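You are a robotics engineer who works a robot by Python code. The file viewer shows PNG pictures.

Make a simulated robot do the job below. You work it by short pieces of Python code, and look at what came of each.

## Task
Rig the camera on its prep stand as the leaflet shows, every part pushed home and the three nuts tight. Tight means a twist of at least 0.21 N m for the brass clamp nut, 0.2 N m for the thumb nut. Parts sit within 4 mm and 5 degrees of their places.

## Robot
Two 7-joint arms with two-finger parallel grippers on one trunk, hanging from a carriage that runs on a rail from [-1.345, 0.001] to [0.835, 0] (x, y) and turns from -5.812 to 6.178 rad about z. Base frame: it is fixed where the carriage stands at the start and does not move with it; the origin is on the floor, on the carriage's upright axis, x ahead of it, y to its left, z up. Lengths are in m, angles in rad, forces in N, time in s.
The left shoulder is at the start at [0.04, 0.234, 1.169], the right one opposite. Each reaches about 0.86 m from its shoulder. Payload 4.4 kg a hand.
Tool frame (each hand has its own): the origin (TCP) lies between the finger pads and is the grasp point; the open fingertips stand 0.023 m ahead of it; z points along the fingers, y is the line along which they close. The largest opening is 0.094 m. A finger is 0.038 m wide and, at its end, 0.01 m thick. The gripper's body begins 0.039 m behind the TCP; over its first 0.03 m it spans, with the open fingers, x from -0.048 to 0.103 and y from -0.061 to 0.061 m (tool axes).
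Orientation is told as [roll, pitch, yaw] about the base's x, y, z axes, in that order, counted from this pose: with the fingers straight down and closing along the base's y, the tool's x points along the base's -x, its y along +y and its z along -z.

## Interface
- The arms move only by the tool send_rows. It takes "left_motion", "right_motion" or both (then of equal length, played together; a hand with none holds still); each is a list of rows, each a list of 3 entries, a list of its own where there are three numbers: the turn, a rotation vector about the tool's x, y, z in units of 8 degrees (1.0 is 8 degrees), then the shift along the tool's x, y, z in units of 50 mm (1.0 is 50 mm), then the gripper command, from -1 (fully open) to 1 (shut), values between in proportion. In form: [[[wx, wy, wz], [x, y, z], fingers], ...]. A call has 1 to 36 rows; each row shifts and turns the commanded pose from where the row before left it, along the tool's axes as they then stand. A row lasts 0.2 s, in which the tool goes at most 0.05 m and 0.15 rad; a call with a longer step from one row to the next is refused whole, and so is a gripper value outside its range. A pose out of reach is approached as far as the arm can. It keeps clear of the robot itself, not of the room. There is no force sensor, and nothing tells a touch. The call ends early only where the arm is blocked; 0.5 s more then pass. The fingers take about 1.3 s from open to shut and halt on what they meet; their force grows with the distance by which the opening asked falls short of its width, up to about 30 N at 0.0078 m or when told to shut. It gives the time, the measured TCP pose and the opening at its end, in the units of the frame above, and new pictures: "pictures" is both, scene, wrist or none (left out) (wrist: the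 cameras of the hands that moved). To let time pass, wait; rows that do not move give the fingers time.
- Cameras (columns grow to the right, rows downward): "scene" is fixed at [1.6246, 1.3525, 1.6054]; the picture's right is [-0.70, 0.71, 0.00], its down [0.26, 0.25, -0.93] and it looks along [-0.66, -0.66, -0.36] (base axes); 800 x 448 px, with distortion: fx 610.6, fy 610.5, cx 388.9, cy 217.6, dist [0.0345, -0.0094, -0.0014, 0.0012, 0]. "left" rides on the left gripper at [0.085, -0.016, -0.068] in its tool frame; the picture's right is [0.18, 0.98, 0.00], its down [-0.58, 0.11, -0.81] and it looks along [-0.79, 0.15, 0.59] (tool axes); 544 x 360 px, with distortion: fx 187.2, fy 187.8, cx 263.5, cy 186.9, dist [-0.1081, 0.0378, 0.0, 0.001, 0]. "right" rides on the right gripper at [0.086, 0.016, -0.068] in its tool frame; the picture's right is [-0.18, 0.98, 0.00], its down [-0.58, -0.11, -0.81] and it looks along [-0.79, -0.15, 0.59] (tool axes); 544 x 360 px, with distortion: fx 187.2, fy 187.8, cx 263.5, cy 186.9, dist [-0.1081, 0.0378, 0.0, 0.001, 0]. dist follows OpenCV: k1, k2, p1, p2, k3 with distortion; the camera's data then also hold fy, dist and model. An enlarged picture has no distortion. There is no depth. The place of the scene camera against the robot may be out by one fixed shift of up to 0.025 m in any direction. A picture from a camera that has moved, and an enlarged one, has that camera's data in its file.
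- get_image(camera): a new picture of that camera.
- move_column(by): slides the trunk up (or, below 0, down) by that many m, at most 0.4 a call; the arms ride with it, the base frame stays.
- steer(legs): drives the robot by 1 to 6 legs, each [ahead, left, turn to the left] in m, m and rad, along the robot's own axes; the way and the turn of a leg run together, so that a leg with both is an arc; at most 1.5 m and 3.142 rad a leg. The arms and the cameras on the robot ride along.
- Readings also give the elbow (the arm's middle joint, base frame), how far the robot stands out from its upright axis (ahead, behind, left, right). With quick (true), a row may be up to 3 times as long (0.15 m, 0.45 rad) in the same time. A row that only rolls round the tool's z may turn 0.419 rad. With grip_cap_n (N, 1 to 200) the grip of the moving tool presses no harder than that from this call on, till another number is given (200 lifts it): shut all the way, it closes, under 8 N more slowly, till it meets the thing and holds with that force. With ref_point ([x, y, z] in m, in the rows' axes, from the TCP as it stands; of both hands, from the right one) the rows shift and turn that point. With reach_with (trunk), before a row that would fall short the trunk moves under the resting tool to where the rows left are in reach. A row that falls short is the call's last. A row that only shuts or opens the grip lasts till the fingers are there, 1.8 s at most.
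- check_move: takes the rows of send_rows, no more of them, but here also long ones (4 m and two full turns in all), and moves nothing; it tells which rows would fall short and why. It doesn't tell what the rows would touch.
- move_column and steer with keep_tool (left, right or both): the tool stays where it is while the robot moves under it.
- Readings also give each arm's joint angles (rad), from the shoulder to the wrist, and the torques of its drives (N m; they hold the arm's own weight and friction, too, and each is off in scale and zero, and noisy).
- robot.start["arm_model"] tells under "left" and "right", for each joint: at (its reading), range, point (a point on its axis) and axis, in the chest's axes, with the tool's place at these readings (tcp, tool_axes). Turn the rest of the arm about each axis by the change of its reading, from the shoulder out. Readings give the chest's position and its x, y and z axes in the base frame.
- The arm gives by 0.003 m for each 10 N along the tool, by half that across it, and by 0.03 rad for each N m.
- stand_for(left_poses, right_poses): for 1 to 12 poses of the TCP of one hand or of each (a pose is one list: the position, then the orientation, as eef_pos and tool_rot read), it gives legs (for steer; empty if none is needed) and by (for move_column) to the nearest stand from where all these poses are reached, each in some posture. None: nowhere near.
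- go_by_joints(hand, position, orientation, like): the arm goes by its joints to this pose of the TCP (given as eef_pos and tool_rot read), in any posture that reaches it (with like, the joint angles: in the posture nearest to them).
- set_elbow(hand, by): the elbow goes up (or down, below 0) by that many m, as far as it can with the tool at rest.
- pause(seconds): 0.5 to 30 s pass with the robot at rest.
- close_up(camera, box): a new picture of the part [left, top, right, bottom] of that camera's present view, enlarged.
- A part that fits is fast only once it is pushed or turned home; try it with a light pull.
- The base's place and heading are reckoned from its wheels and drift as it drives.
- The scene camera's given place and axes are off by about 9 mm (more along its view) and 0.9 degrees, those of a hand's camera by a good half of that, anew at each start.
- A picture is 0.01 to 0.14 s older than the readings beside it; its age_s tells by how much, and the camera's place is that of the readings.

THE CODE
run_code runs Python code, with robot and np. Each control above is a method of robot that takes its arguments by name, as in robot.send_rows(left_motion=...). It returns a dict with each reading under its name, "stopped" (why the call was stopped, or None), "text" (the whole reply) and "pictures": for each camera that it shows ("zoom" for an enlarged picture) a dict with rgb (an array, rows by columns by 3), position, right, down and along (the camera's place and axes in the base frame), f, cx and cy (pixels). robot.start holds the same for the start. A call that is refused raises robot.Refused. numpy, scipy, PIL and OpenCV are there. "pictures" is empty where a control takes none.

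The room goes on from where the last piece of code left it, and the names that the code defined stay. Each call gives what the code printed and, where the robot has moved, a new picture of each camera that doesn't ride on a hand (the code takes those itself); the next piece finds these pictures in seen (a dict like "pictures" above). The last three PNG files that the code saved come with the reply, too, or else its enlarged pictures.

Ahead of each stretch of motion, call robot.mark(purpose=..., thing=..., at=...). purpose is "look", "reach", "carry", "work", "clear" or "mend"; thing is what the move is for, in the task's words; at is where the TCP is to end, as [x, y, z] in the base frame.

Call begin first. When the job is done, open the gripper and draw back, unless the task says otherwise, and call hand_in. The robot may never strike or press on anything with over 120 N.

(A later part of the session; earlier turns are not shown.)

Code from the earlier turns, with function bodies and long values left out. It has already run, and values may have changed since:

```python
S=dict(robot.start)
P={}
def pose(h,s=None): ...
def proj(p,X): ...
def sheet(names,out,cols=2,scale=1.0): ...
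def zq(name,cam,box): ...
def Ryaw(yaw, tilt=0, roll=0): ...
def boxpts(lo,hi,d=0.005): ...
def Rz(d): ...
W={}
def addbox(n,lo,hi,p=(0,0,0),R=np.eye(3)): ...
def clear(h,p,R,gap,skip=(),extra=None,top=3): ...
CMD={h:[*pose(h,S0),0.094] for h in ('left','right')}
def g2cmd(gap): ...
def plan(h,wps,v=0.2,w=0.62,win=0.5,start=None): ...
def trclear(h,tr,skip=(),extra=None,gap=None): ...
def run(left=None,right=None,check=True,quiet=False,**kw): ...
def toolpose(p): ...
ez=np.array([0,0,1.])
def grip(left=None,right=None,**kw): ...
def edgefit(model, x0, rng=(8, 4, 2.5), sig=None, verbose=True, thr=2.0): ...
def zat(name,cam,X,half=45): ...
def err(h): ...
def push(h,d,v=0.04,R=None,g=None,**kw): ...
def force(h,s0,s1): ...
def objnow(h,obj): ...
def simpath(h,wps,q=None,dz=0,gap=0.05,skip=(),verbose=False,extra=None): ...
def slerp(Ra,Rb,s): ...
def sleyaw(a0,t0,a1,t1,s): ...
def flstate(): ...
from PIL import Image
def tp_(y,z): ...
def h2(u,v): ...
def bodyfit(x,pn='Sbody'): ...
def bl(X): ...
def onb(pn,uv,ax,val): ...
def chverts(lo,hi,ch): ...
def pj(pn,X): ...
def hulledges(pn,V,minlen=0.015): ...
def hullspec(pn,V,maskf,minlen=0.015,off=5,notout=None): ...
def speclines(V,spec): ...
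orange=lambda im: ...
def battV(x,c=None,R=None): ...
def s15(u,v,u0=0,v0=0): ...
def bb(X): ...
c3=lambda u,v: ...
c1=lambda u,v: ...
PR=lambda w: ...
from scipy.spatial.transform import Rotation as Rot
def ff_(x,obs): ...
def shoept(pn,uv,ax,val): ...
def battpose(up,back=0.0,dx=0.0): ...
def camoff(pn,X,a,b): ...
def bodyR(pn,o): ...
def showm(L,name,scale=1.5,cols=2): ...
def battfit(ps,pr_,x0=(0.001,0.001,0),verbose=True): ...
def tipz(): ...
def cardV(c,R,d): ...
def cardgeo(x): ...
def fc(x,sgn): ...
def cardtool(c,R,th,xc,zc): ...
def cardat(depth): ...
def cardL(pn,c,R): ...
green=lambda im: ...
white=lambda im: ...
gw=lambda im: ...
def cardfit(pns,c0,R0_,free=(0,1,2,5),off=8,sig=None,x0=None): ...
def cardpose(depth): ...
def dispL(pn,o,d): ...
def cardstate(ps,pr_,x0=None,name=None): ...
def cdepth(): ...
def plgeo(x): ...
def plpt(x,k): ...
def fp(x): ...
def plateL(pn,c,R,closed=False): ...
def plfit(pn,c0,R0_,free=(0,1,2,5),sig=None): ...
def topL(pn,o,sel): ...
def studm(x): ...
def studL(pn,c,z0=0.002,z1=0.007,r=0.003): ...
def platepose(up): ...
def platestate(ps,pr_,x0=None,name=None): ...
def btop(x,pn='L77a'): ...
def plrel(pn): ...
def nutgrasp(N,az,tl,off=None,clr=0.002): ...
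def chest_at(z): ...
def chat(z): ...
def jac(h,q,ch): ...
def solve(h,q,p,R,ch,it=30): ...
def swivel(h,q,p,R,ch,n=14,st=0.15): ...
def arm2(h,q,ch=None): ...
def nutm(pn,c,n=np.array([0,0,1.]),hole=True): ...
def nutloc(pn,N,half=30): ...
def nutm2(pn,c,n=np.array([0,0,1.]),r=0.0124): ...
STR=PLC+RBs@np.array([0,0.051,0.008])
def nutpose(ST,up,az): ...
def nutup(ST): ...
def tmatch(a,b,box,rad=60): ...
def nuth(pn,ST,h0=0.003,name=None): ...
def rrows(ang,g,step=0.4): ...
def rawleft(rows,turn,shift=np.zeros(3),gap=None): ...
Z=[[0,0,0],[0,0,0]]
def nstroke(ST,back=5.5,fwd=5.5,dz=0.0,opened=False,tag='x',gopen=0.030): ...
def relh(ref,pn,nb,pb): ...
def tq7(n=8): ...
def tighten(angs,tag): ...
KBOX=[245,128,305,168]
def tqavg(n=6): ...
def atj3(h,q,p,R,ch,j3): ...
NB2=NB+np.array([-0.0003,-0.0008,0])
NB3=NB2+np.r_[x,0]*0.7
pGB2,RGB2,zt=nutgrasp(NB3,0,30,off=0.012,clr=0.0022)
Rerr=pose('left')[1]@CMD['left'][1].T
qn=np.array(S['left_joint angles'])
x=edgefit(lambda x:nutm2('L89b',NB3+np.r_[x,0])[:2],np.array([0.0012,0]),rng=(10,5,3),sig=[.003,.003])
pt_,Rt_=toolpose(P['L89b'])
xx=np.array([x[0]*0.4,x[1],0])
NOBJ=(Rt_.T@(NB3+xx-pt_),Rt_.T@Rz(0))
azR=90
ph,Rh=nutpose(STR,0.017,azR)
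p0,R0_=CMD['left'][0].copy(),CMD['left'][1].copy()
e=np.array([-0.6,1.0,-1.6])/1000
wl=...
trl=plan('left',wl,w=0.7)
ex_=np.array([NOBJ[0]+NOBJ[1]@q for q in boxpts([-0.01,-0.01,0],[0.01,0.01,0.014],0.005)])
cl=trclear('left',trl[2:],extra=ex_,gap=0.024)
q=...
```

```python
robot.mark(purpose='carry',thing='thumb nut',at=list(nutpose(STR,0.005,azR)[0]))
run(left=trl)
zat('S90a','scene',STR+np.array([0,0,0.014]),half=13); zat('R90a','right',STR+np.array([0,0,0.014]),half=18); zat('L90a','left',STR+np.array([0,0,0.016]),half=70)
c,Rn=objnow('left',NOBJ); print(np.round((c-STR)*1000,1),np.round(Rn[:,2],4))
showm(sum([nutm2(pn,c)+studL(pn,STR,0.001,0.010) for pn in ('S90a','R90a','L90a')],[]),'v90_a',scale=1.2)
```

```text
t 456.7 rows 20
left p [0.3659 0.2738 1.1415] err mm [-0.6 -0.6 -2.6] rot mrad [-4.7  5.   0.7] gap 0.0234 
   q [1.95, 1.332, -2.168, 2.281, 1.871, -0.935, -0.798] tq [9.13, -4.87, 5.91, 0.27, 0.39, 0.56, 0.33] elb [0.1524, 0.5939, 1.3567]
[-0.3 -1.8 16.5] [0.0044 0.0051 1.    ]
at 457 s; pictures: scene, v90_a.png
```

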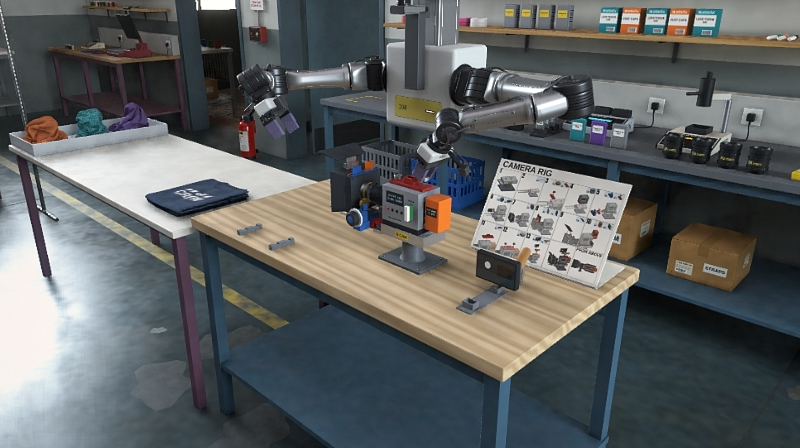

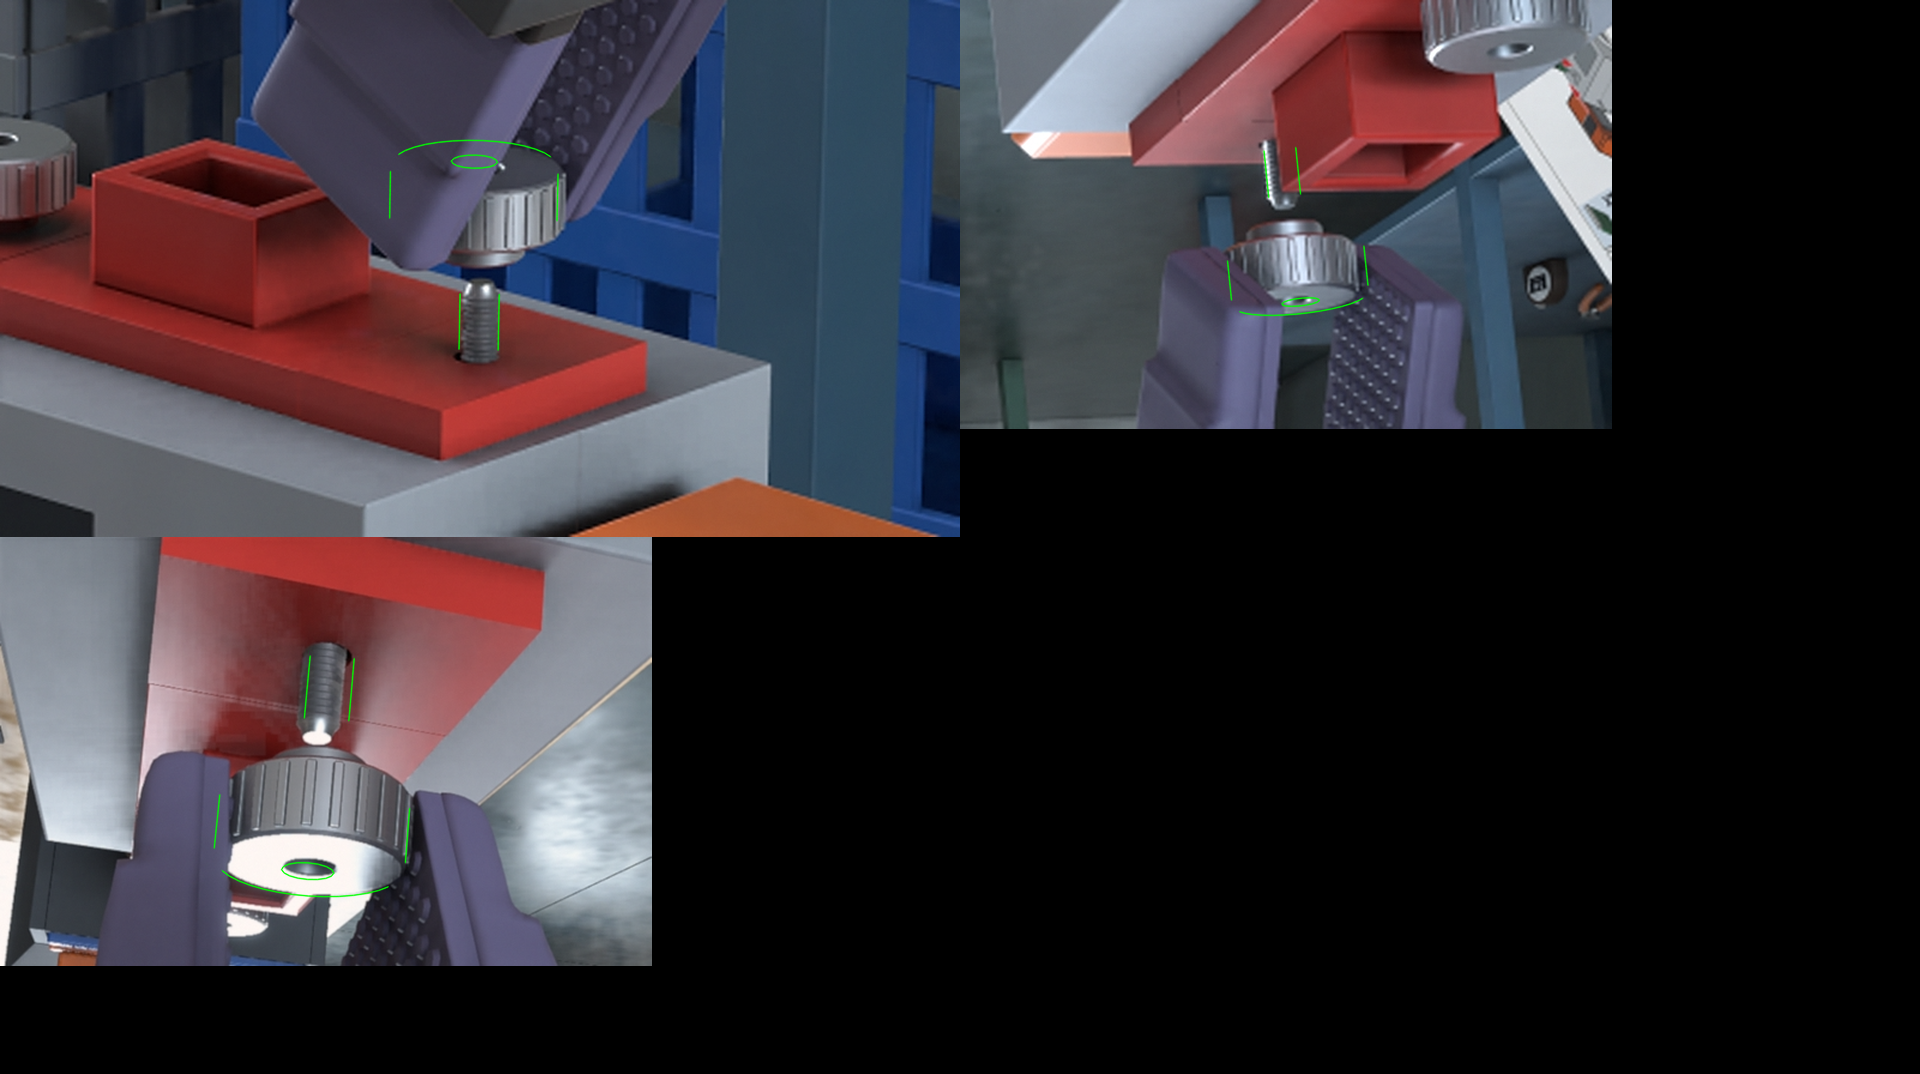

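```python
ims=[Image.fromarray(P['S90a']['rgb'][110:320,330:500]).resize((680,840),Image.LANCZOS),Image.fromarray(P['R90a']['rgb'][100:280,205:350]).resize((725,900),Image.LANCZOS),Image.fromarray(P['L90a']['rgb'][70:310,170:360]).resize((760,960),Image.LANCZOS)]
o=Image.new('RGB',(680+725+760,960)); xo=0
for i in ims: o.paste(i,(xo,0)); xo+=i.size[0]
o.save('v90_z.png')
for pn in ('S90a','R90a','L90a'):
    print(pn,np.round(P[pn]['right'],3),'mm/px',np.linalg.norm(c-P[pn]['position'])/P[pn]['f']*1000,np.round(pj(pn,[STR+ez*0.0125,STR+ez*0.0165,STR+ez*0.0307]),1))
```

```text
S90a [-0.704  0.711  0.   ] mm/px 0.18270059695187232 [[399.5 231.4]
 [399.9 210.6]
 [401.3 136.5]]
R90a [-0.945 -0.311  0.097] mm/px 0.2254139562896841 [[271.2 173.7]
 [272.9 191.2]
 [279.3 253.2]]
L90a [ 0.982  0.165 -0.095] mm/px 0.17313360618422166 [[270.3 166.5]
 [268.1 190. ]
 [260.5 275.1]]
at 457 s; pictures: none, as the robot has not moved
```

View v90_z.png

```text
The path v90_z.png is not an absolute path, it should start with `/`. Maybe you meant /v90_z.png?
```

```python
o.save('v90_z2.png')
```

```text
at 457 s; pictures: none, as the robot has not moved
```

```python
for k,i in enumerate(ims): i.save('v90_c%d.png'%k)
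```

```text
at 457 s; pictures: v90_c0.png, v90_c1.png, v90_c2.png
```

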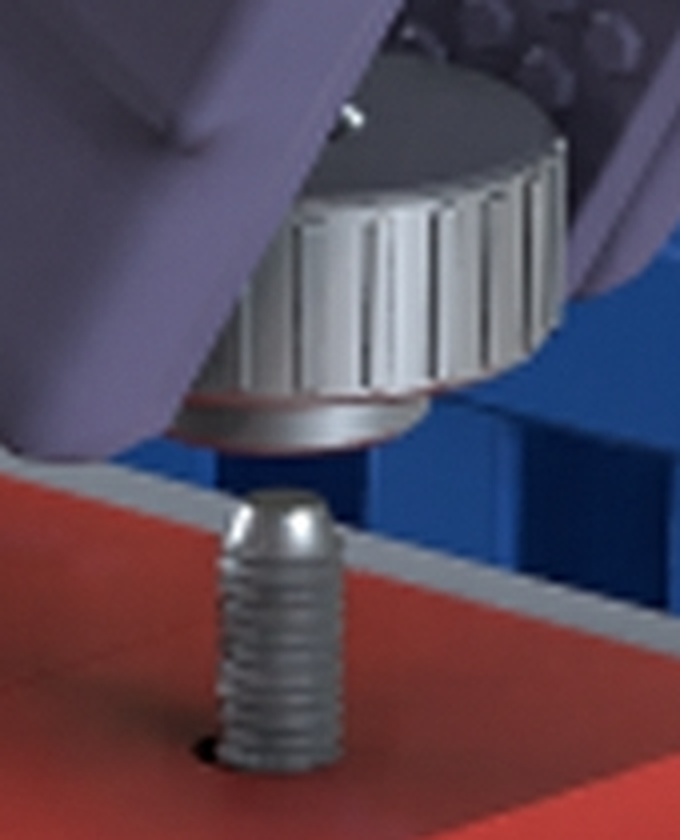

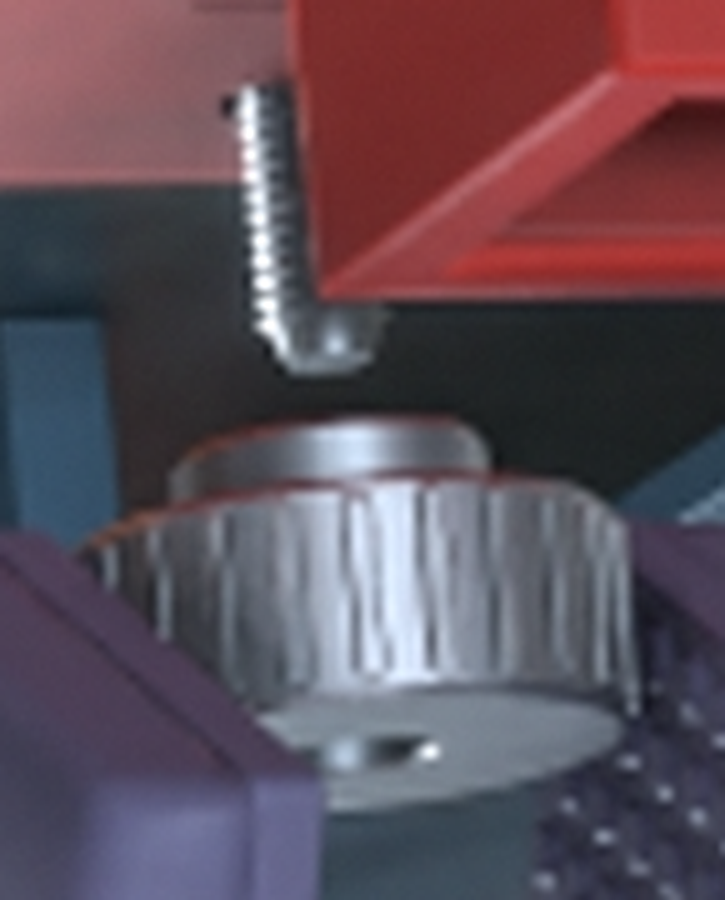

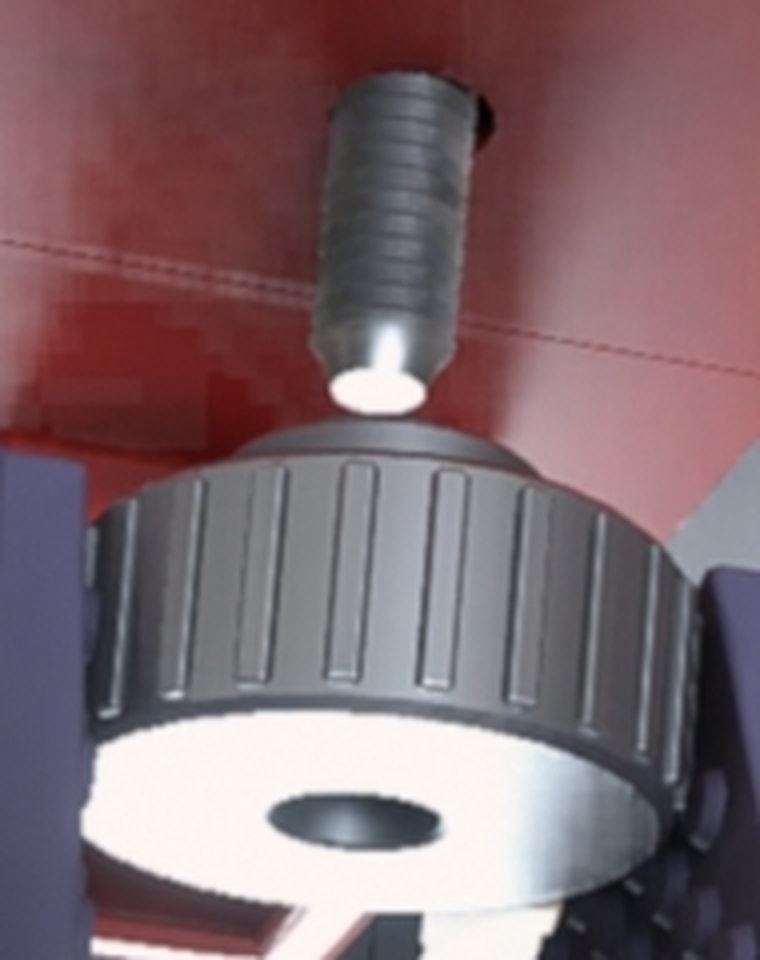

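```python
s0=dict(S); e0=err('left').copy()
push('left',np.array([-0.0002,-0.0001,-0.008]),v=0.025); F=force('left',s0,S); print(nutup(STR),F,err('left')-e0)
zq('S91a','scene',P['S90a']['box']); d=tmatch('S90a','S91a',[405,130,472,205]); mm2=0.1827/np.cos(np.radians(16.8)); print(d,'height',16.0-d[1]*mm2)
if 16.0-d[1]*mm2<10:
    push('left',np.array([0,0,-(16.0-d[1]*mm2-3.8)/1000]),v=0.02); F=force('left',s0,S); print(nutup(STR),F,err('left')-e0)
    zq('S91b','scene',P['S90a']['box']); d=tmatch('S90a','S91b',[405,130,472,205],80); print(d,'height',16.0-d[1]*mm2)
zq('L91b','left',P['L90a']['box']); zq('S91b','scene',P['S90a']['box'])
sheet(['S91b','L91b'],'v91_a',cols=2,scale=1.2)
```

```text
push [-0.2 -0.1 -8. ] lag change [ 0.5  2.1 -0.6] pos [0.366  0.2757 1.1333] gap 0.0234 tq [9.22, -5.07, 6.54, 0.2, 0.25, 0.61, 0.26]
[-0.1  0.2  7.9] [ 0.6 -0.1  0.8  0.1 -0.  -0.1] [ 0.4542  2.1051 -0.6303]
[-0.74 40.8   0.94] height 8.213508636127713
push [ 0.   0.  -4.4] lag change [-0.  -1.2  0.5] pos [0.366  0.2745 1.1294] gap 0.0234 tq [9.6, -4.37, 6.95, 0.33, 0.43, 0.88, 0.23]
[-0.1 -1.   3.9] [ 0.1  0.3  2.3 -0.1 -0.1 -0. ] [ 0.4421  0.9091 -0.1595]
[-0.03 65.    0.96] height 3.595050523242678
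at 459 s; pictures: scene, v91_a.png
```

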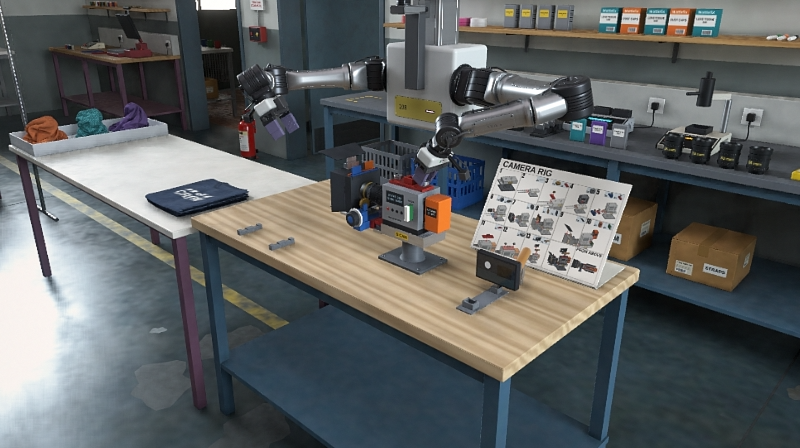

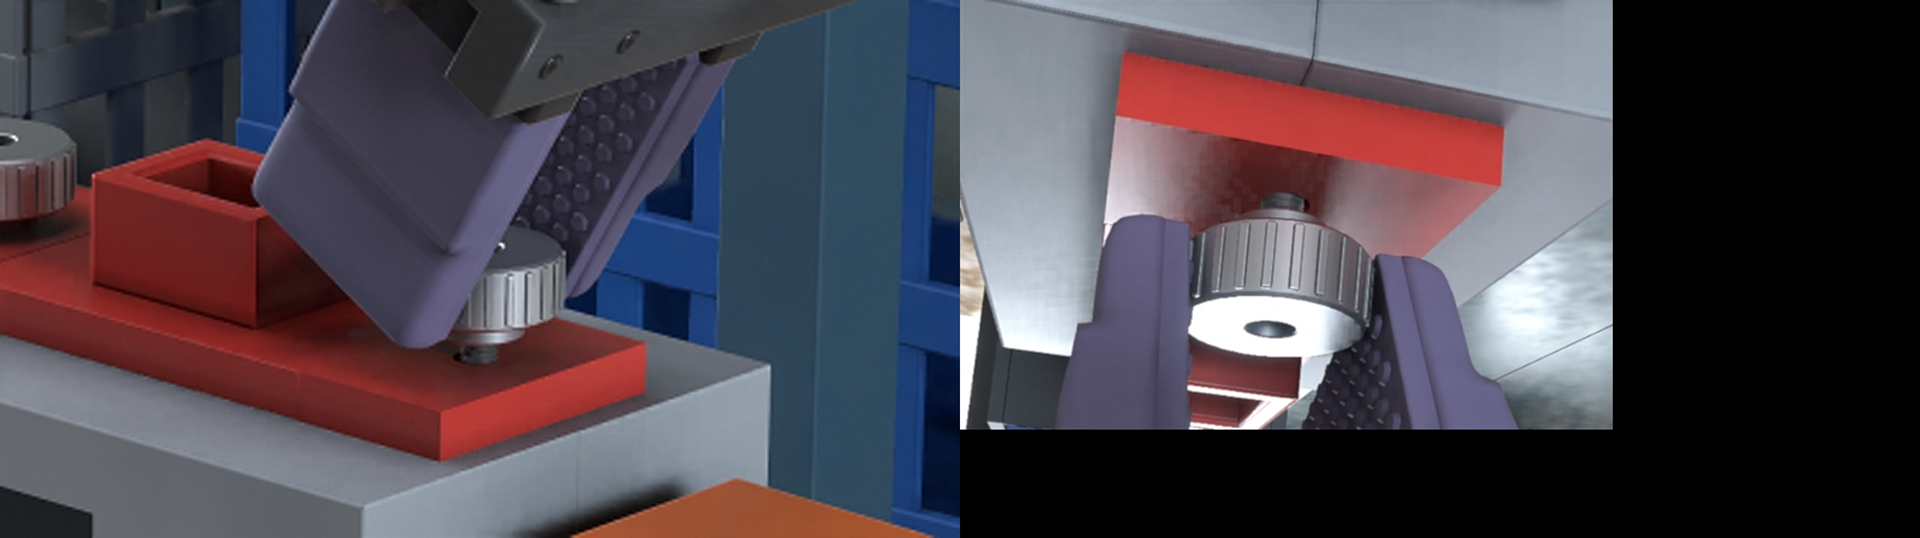

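```python
rawleft([Z+[float(g2cmd(0.031))]],0,gap=0.031); print(S['left_finger_gap'])
pl,Rl=CMD['left'][0].copy(),CMD['left'][1].copy()
e=np.array([-0.3,1.0,-2.0])/1000
Rv=Ryaw(90-180); pv=STR+np.array([0,0,0.0257+0.0035])-e
Rv=Rot.from_rotvec([0.002,-0.002,0]).as_matrix()@Rv
trl=plan('left',[dict(p=pv,R=Rv,g=0.030,v=0.05)],w=0.6)
print(len(trl),trclear('left',trl,skip=('bstudR',)))
robot.mark(purpose='reach',thing='thumb nut',at=list(pv+e))
run(left=trl)
NOBJ=(np.array([0,0,0.0257]),np.diag([1.,-1,-1])); print(nutup(STR))
zat('L92a','left',STR+np.array([0,0,0.012]),half=70); zq('S92a','scene',P['S90a']['box']); zq('R92a','right',P['R90a']['box'])
x=edgefit(lambda x:nutm2('L92a',STR+np.r_[x,0.004])[:2],np.zeros(2),rng=(10,5,3),sig=[.003,.003])
pt_,Rt_=toolpose(P['L92a']); print('nut in tool',np.round(Rt_.T@(STR+np.r_[x,0.004]-pt_)*1000,1))
showm(nutm2('L92a',STR+np.r_[x,0.004])+nutm2('S92a',STR+ez*0.004)+nutm2('R92a',STR+ez*0.004),'v92_a',scale=1.2)
```

```text
0.0306
7 [(7.0, 'plate', 2, [0.019, -0.021, 0.023]), (7.2, 'psock', 2, [-0.019, -0.016, 0.023]), (15.3, 'body', 2, [0.019, -0.026, 0.023]), (26.4, 'batt', 4, [0.019, -0.025, 0.023])]
t 461.0 rows 7
left p [0.3662 0.2757 1.123 ] err mm [ 0.3  0.3 -2.6] rot mrad [-5.   4.   0.8] gap 0.0306 
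   q [1.936, 1.094, -2.162, 2.346, 1.508, -1.265, -0.36] tq [10.96, -3.46, 5.45, 0.34, 0.0, -0.11, 0.29] elb [0.2286, 0.5552, 1.3855]
[ 0.6 -1.   3.7]
fit [ 0.0001 -0.0004] med|r| [0.3, 0.3]
nut in tool [ 0.6 -0.5 25.4]
at 461 s; pictures: scene, v92_a.png
```

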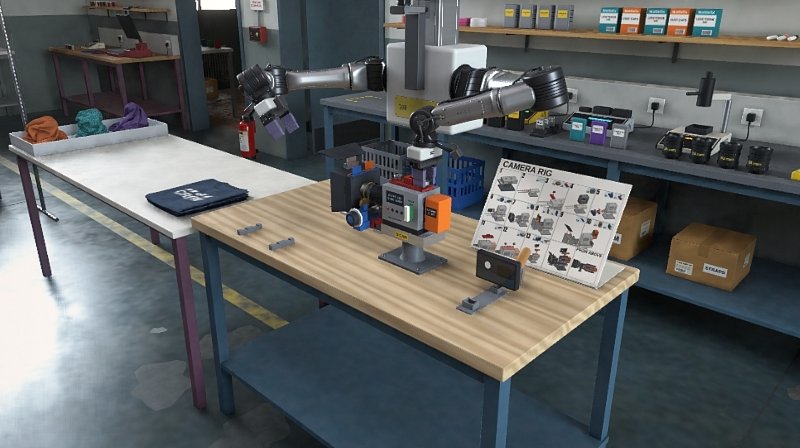

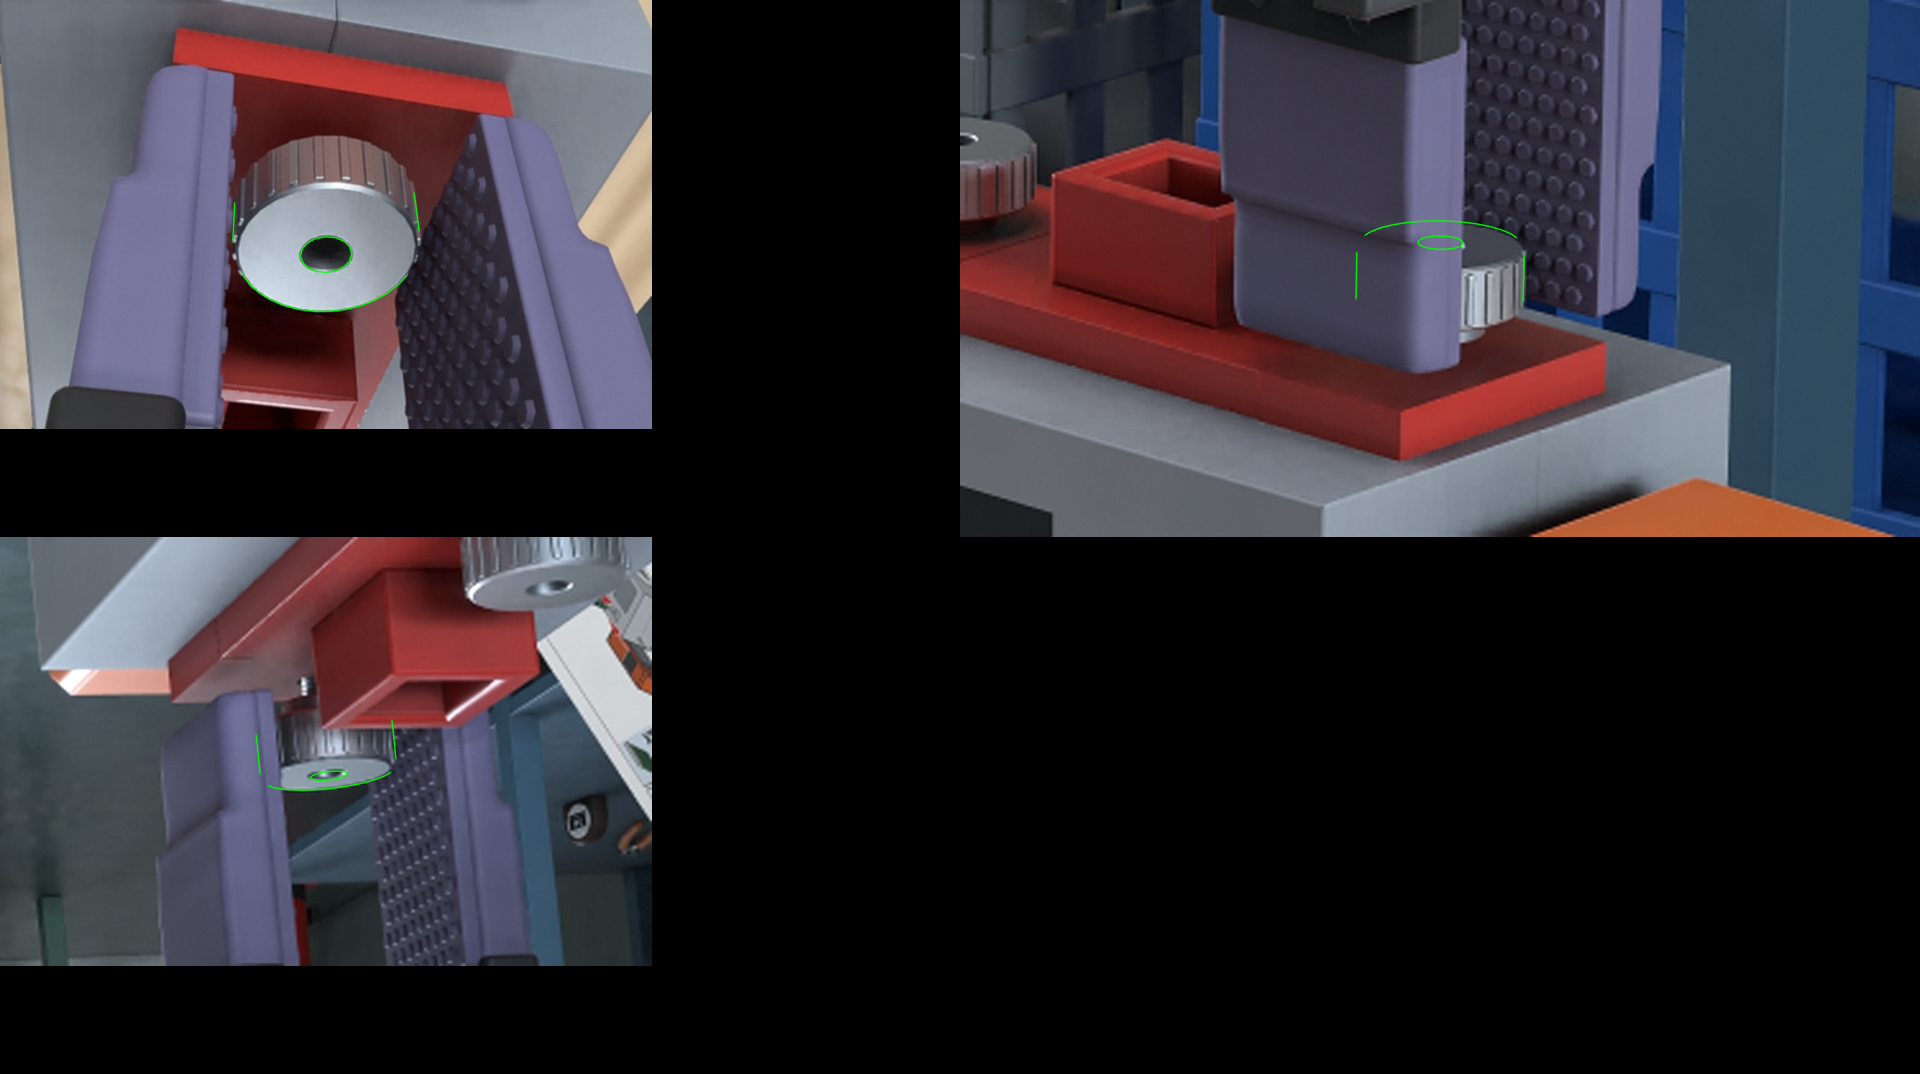

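```python
robot.mark(purpose='work',thing='thumb nut',at=list(pose('left')[0]))
go=float(g2cmd(0.030)); Rl=CMD['left'][1].copy()
sh=np.array([-0.0004,0.0005,0]); st=Rl.T@sh/0.05
rows=[[[0,0,0],[float(v) for v in st],go]]+rrows(-3.1,go)+[Z+[1.0]]+[[[0,0,0],[0,0,0.0015/0.05],1.0]]+rrows(5.5,1.0)
rawleft(rows,2.4,sh+np.array([0,0,-0.0015]),gap=0.0)
print('q7',S['left_joint angles'][6],'tq7',S['left_joint torques'][6],S['left_finger_gap'],err('left'),nutup(STR))
NBOX=P['R90a']['box']; zq('R93a','right',NBOX)
NBX=[245,186,322,214]; PBX=[255,20,380,140]; mmR=0.2254/np.cos(np.radians(13))
print(relh('R92a','R93a',NBX,PBX))
sheet(['R92a','R93a'],'v93_a',cols=2,scale=1.5)
```

```text
q7 -2.754 tq7 0.17 0.0235 [-0.7255  0.3236 -1.2794] [-0.9 -0.1  2.7]
(array([-5.23,  0.51]), np.float64(0.46))
at 467 s; pictures: scene, v93_a.png
```

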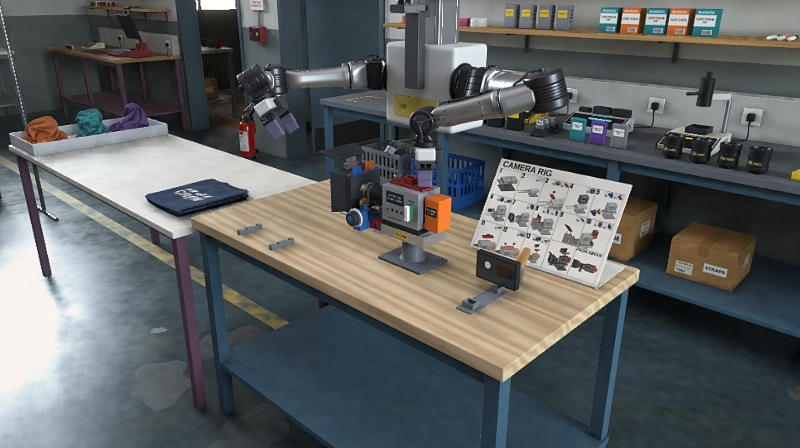

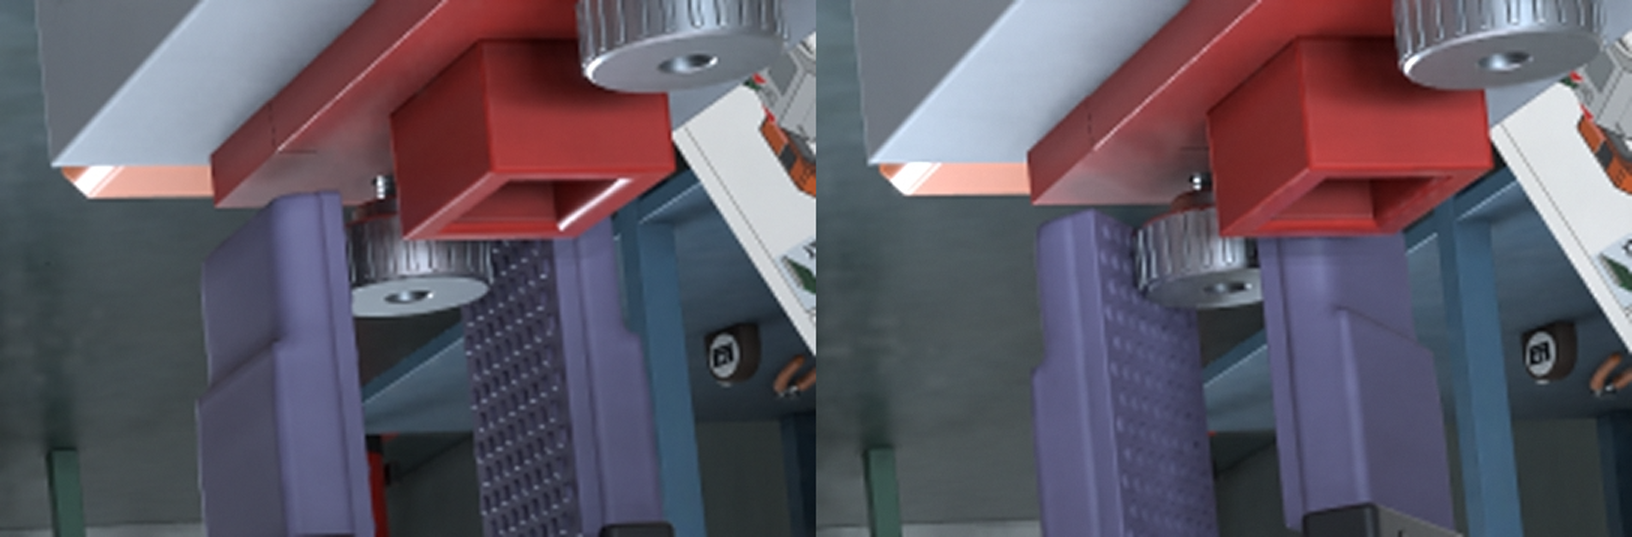

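```python
def nstroke(ST,back=5.5,fwd=5.5,dz=0.0,gopen=0.030,tag='x'):
    go=float(g2cmd(gopen)); rows=[[[0,0,0],[0,0,-dz/0.05],go]] if False else [Z+[go]]
    rows+=rrows(-back,go)
    if dz: rows+=[[[0,0,0],[0,0,-dz/0.05],go]]
    rows+=[Z+[1.0]]+rrows(fwd,1.0)
    rawleft(rows,fwd-back,np.array([0,0,dz]),gap=0.0)
    zq('R'+tag,'right',NBOX)
    print('t %.1f'%S['clock'],'q7 %.2f'%S['left_joint angles'][6],'tq7',S['left_joint torques'][6],'gap',S['left_finger_gap'],'err',np.round(err('left'),1),'hand',nutup(ST))
NBX=[222,178,292,208]
for k,dz in enumerate((-0.0004,-0.0005,-0.0005)):
    nstroke(STR,dz=dz,tag='94%d'%k); d=relh('R93a','R94%d'%k,NBX,PBX); print(d)
    if abs(d[0][1]+0.875*(k+1))>0.35 or S['left_joint torques'][6]<0.08: break
sheet(['R93a','R94%d'%k],'v94_a',cols=2,scale=1.5)
```

```text
t 475.4 q7 -2.76 tq7 0.4 gap 0.0235 err [-0.3 -0.  -3.2] hand [-0.4 -0.6  0.4]
(array([ 0.01, -0.9 ]), np.float64(0.94))
t 483.1 q7 -2.75 tq7 0.19 gap 0.0235 err [ 0.  -0.4 -2.8] hand [-0.  -0.8  0.3]
(array([-0.14, -1.77]), np.float64(0.94))
t 491.3 q7 -2.76 tq7 0.33 gap 0.0235 err [-0.   0.  -1.9] hand [-0.1 -0.4  0.7]
(array([-0.24, -2.61]), np.float64(0.93))
at 491 s; pictures: scene, v94_a.png
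```

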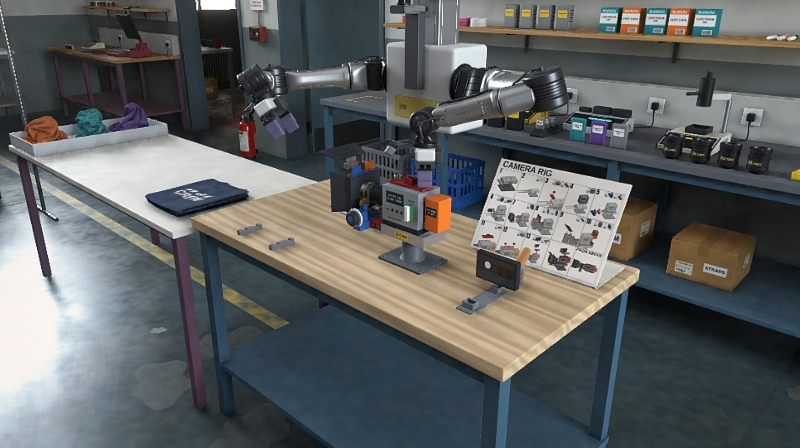

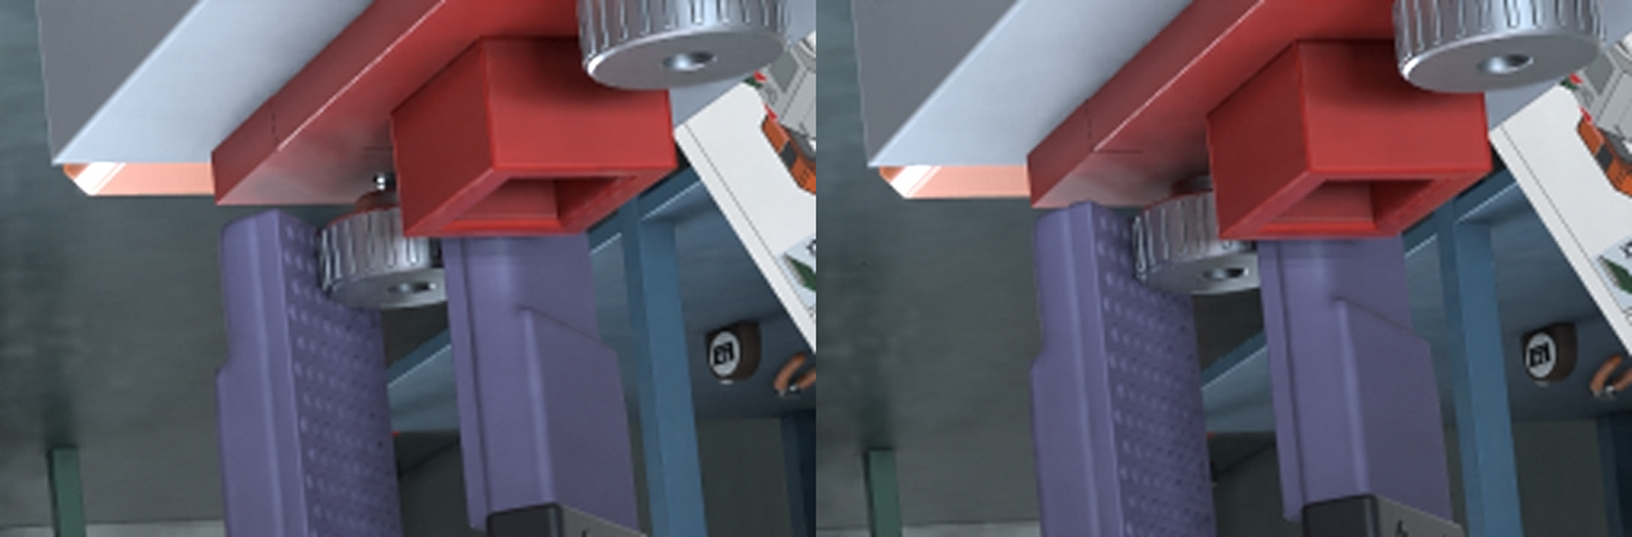

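```python
nstroke(STR,back=5.5,fwd=2.3,tag='95a')
def knurl(pn):
    im=P[pn]['rgb'].astype(float).mean(-1); return im
tqs=[]
zq('L95k0','left',KBOX)
for k in range(1,9):
    rawleft(rrows(0.39,1.0,step=0.4),0.39); zq('L95k%d'%k,'left',KBOX)
    Rerr=Rot.from_matrix(CMD['left'][1].T@pose('left')[1]).as_rotvec()
    tqs.append(S['left_joint torques'][6]); print(k,'t %.1f'%S['clock'],'q7 %.3f'%S['left_joint angles'][6],'tq7',tqs[-1],'lag %.1f'%(Rerr[2]*1000),'gap',S['left_finger_gap'])
    if len(tqs)>=4 and np.all(np.array(tqs[-4:])<0.12): break
im=np.vstack([P['L95k%d'%j]['rgb'][50:190,130:470] for j in range(k+1)]); Image.fromarray(im).save('v95_k.png')
```

```text
t 497.4 q7 0.44 tq7 0.25 gap 0.0235 err [ 0.   0.1 -3.1] hand [-0.  -0.3 -0.5]
1 t 498.4 q7 0.056 tq7 0.22 lag -1.8 gap 0.0235
2 t 499.1 q7 -0.332 tq7 0.11 lag -2.8 gap 0.0235
3 t 499.6 q7 -0.721 tq7 0.09 lag -4.8 gap 0.0235
4 t 500.3 q7 -1.110 tq7 0.05 lag -4.8 gap 0.0235
5 t 501.0 q7 -1.504 tq7 -0.02 lag -2.8 gap 0.0235
at 501 s; pictures: scene, v95_k.png
```

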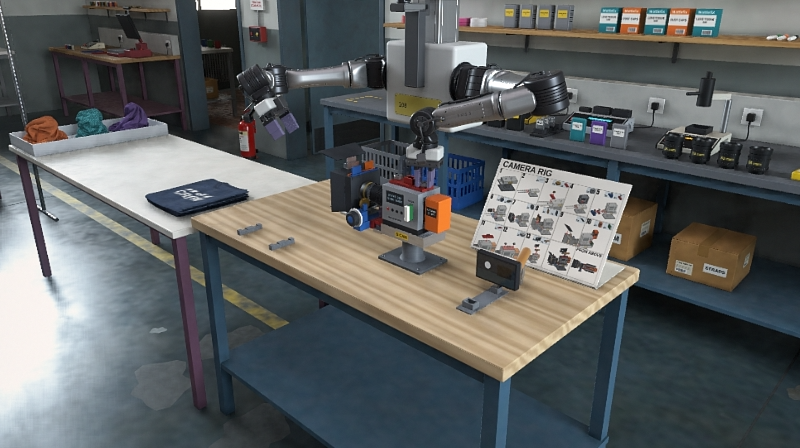

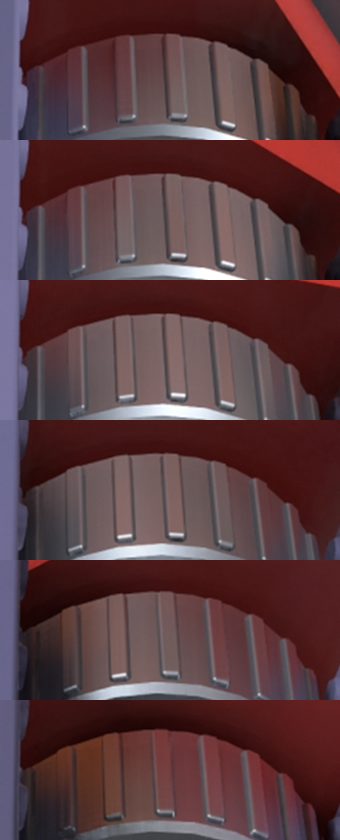

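```python
for k in range(6,10):
    rawleft(rrows(0.33,1.0,step=0.4),0.33); zq('L95k%d'%k,'left',KBOX)
    Rerr=Rot.from_matrix(CMD['left'][1].T@pose('left')[1]).as_rotvec()
    tqs.append(S['left_joint torques'][6]); print(k,'t %.1f'%S['clock'],'q7 %.3f'%S['left_joint angles'][6],'tq7',tqs[-1],'lag %.1f'%(Rerr[2]*1000),'gap',S['left_finger_gap'])
    d=tmatch('L95k%d'%(k-1),'L95k%d'%k,[250,140,360,190],22); print(d)
    if abs(d[0])>10 and k>6: break
zq('R95b','right',NBOX); print(relh('R93a','R95b',NBX,PBX))
im=np.vstack([P['L95k%d'%j]['rgb'][50:190,130:470] for j in range(4,k+1)]); Image.fromarray(im).save('v95_k2.png')
```

```text
6 t 501.7 q7 -1.833 tq7 -0.05 lag -3.8 gap 0.0236
[-3.92 -0.23  0.91]
7 t 502.3 q7 -2.159 tq7 -0.07 lag -6.6 gap 0.0235
[-6.58 -4.32  0.85]
8 t 503.0 q7 -2.491 tq7 0.11 lag -1.6 gap 0.0235
[-9.29 -4.98  0.85]
9 t 504.0 q7 -2.820 tq7 0.27 lag -3.6 gap 0.0235
[-3.99 -0.02  0.97]
(array([-0.18, -3.13]), np.float64(0.85))
at 504 s; pictures: scene, v95_k2.png
```

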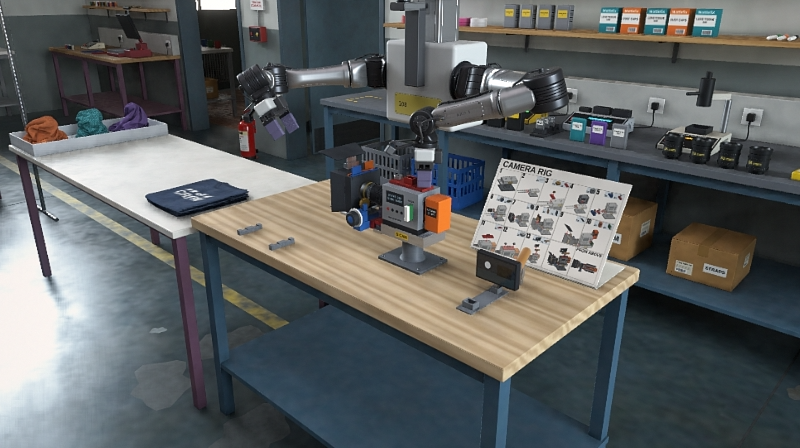

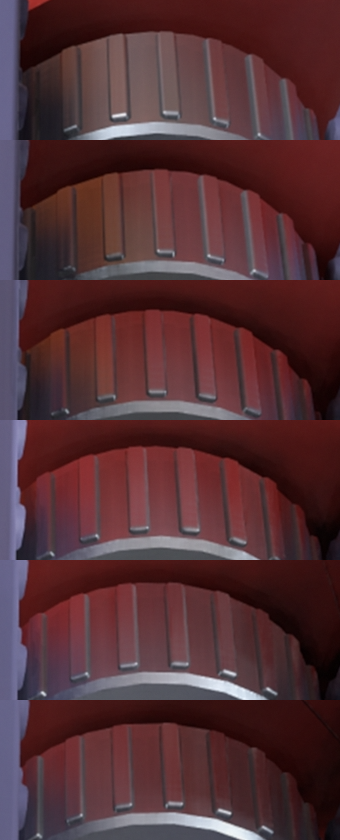

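```python
print(S["left joints allow a turn about the tool's z of"])
rawleft(rrows(0.085,1.0,step=0.4),0.085); zq('L95t','left',KBOX)
print('t %.1f'%S['clock'],'q7 %.3f'%S['left_joint angles'][6],'tq7',S['left_joint torques'][6],tmatch('L95k9','L95t',[250,140,360,190],24))
im=np.vstack([P[j]['rgb'][50:190,130:470] for j in ('L95k9','L95t')]); Image.fromarray(im).resize((680,560),Image.LANCZOS).save('v95_k3.png')
```

```text
[0.175, -5.76]
t 504.6 q7 -2.899 tq7 -0.01 [-4.91  2.97  0.92]
at 505 s; pictures: scene, v95_k3.png
```

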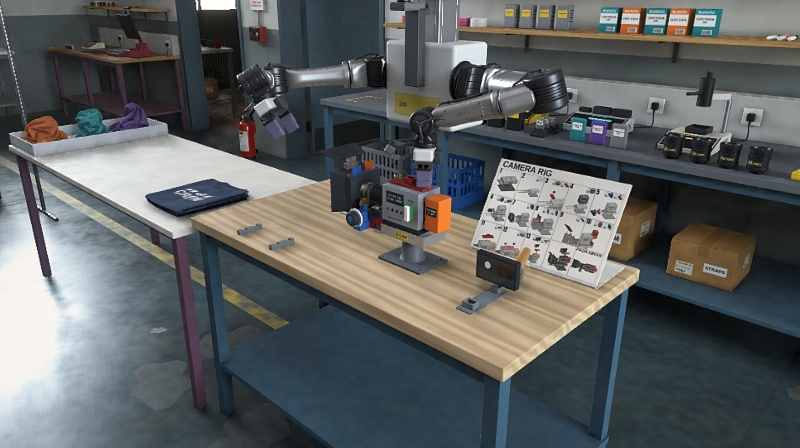

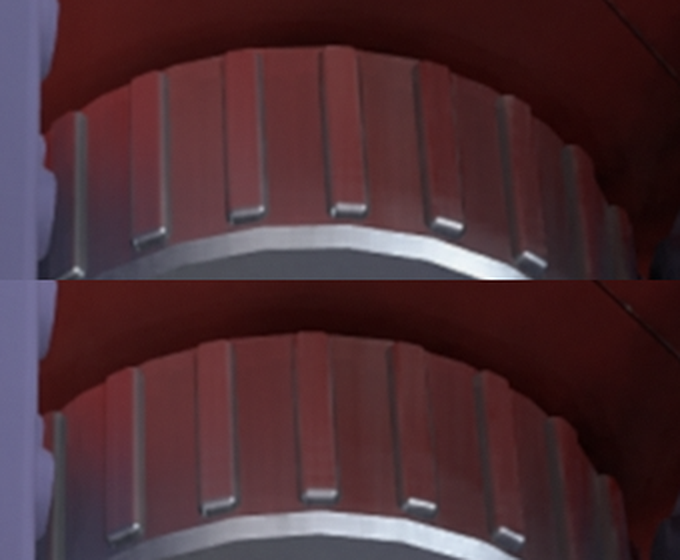

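```python
addbox('nutR',[-.013,-.013,0],[.013,.013,.0145],p=STR)
zat('S96h','scene',np.array([0.27,0.555,0.90]),half=36); zq('Sl13b','scene',[520,236,584,276]); zat('S96m','scene',np.array([0.366,0.54,0.91]),half=48)
for n in ('S96h','Sl13b','S96m'):
    im=Image.fromarray(P[n]['rgb']); im.resize((im.size[0]*2,im.size[1]*2),Image.LANCZOS).save('v96_%s.png'%n)
Xc=np.array([0.27,0.555,0.90]); c=[]
for k,p_ in P.items():
    if 'rgb' not in p_ or k[0]=='S': continue
    uv=np.array(proj(p_,Xc)).ravel(); h_,w_=p_['rgb'].shape[:2]; d=Xc-np.array(p_['position'])
    if d@np.array(p_['along'])>0 and 0<uv[0]<w_ and 0<uv[1]<h_: c.append((k,np.round(uv).tolist(),np.round(p_['position'],3).tolist(),float(round(np.linalg.norm(d)/p_['f']*1000,2))))
for x in sorted(c,key=lambda z:z[3])[:14]: print(x)
```

```text
('R23c', [207.0, 119.0], [0.448, -0.163, 1.146], 0.46)
('R24c', [210.0, 122.0], [0.448, -0.161, 1.147], 0.46)
('R25c', [206.0, 121.0], [0.448, -0.162, 1.146], 0.46)
('R71a', [428.0, 166.0], [0.576, -0.245, 1.241], 0.57)
('R72a', [428.0, 166.0], [0.576, -0.244, 1.241], 0.57)
('R73a', [429.0, 166.0], [0.576, -0.244, 1.242], 0.57)
('R73b', [429.0, 166.0], [0.577, -0.244, 1.243], 0.57)
('R76s', [183.0, 21.0], [0.576, -0.244, 1.242], 0.67)
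('R77a', [183.0, 21.0], [0.576, -0.244, 1.242], 0.67)
('R78a', [183.0, 21.0], [0.576, -0.244, 1.242], 0.67)
('R78b', [183.0, 21.0], [0.577, -0.243, 1.242], 0.67)
('Rh1', [311.0, 155.0], [0.386, 0.072, 1.166], 0.69)
('R64a', [260.0, 4.0], [0.576, -0.244, 1.241], 0.74)
('R65a', [260.0, 4.0], [0.576, -0.244, 1.241], 0.74)
at 505 s; pictures: v96_S96h.png, v96_Sl13b.png, v96_S96m.png
```

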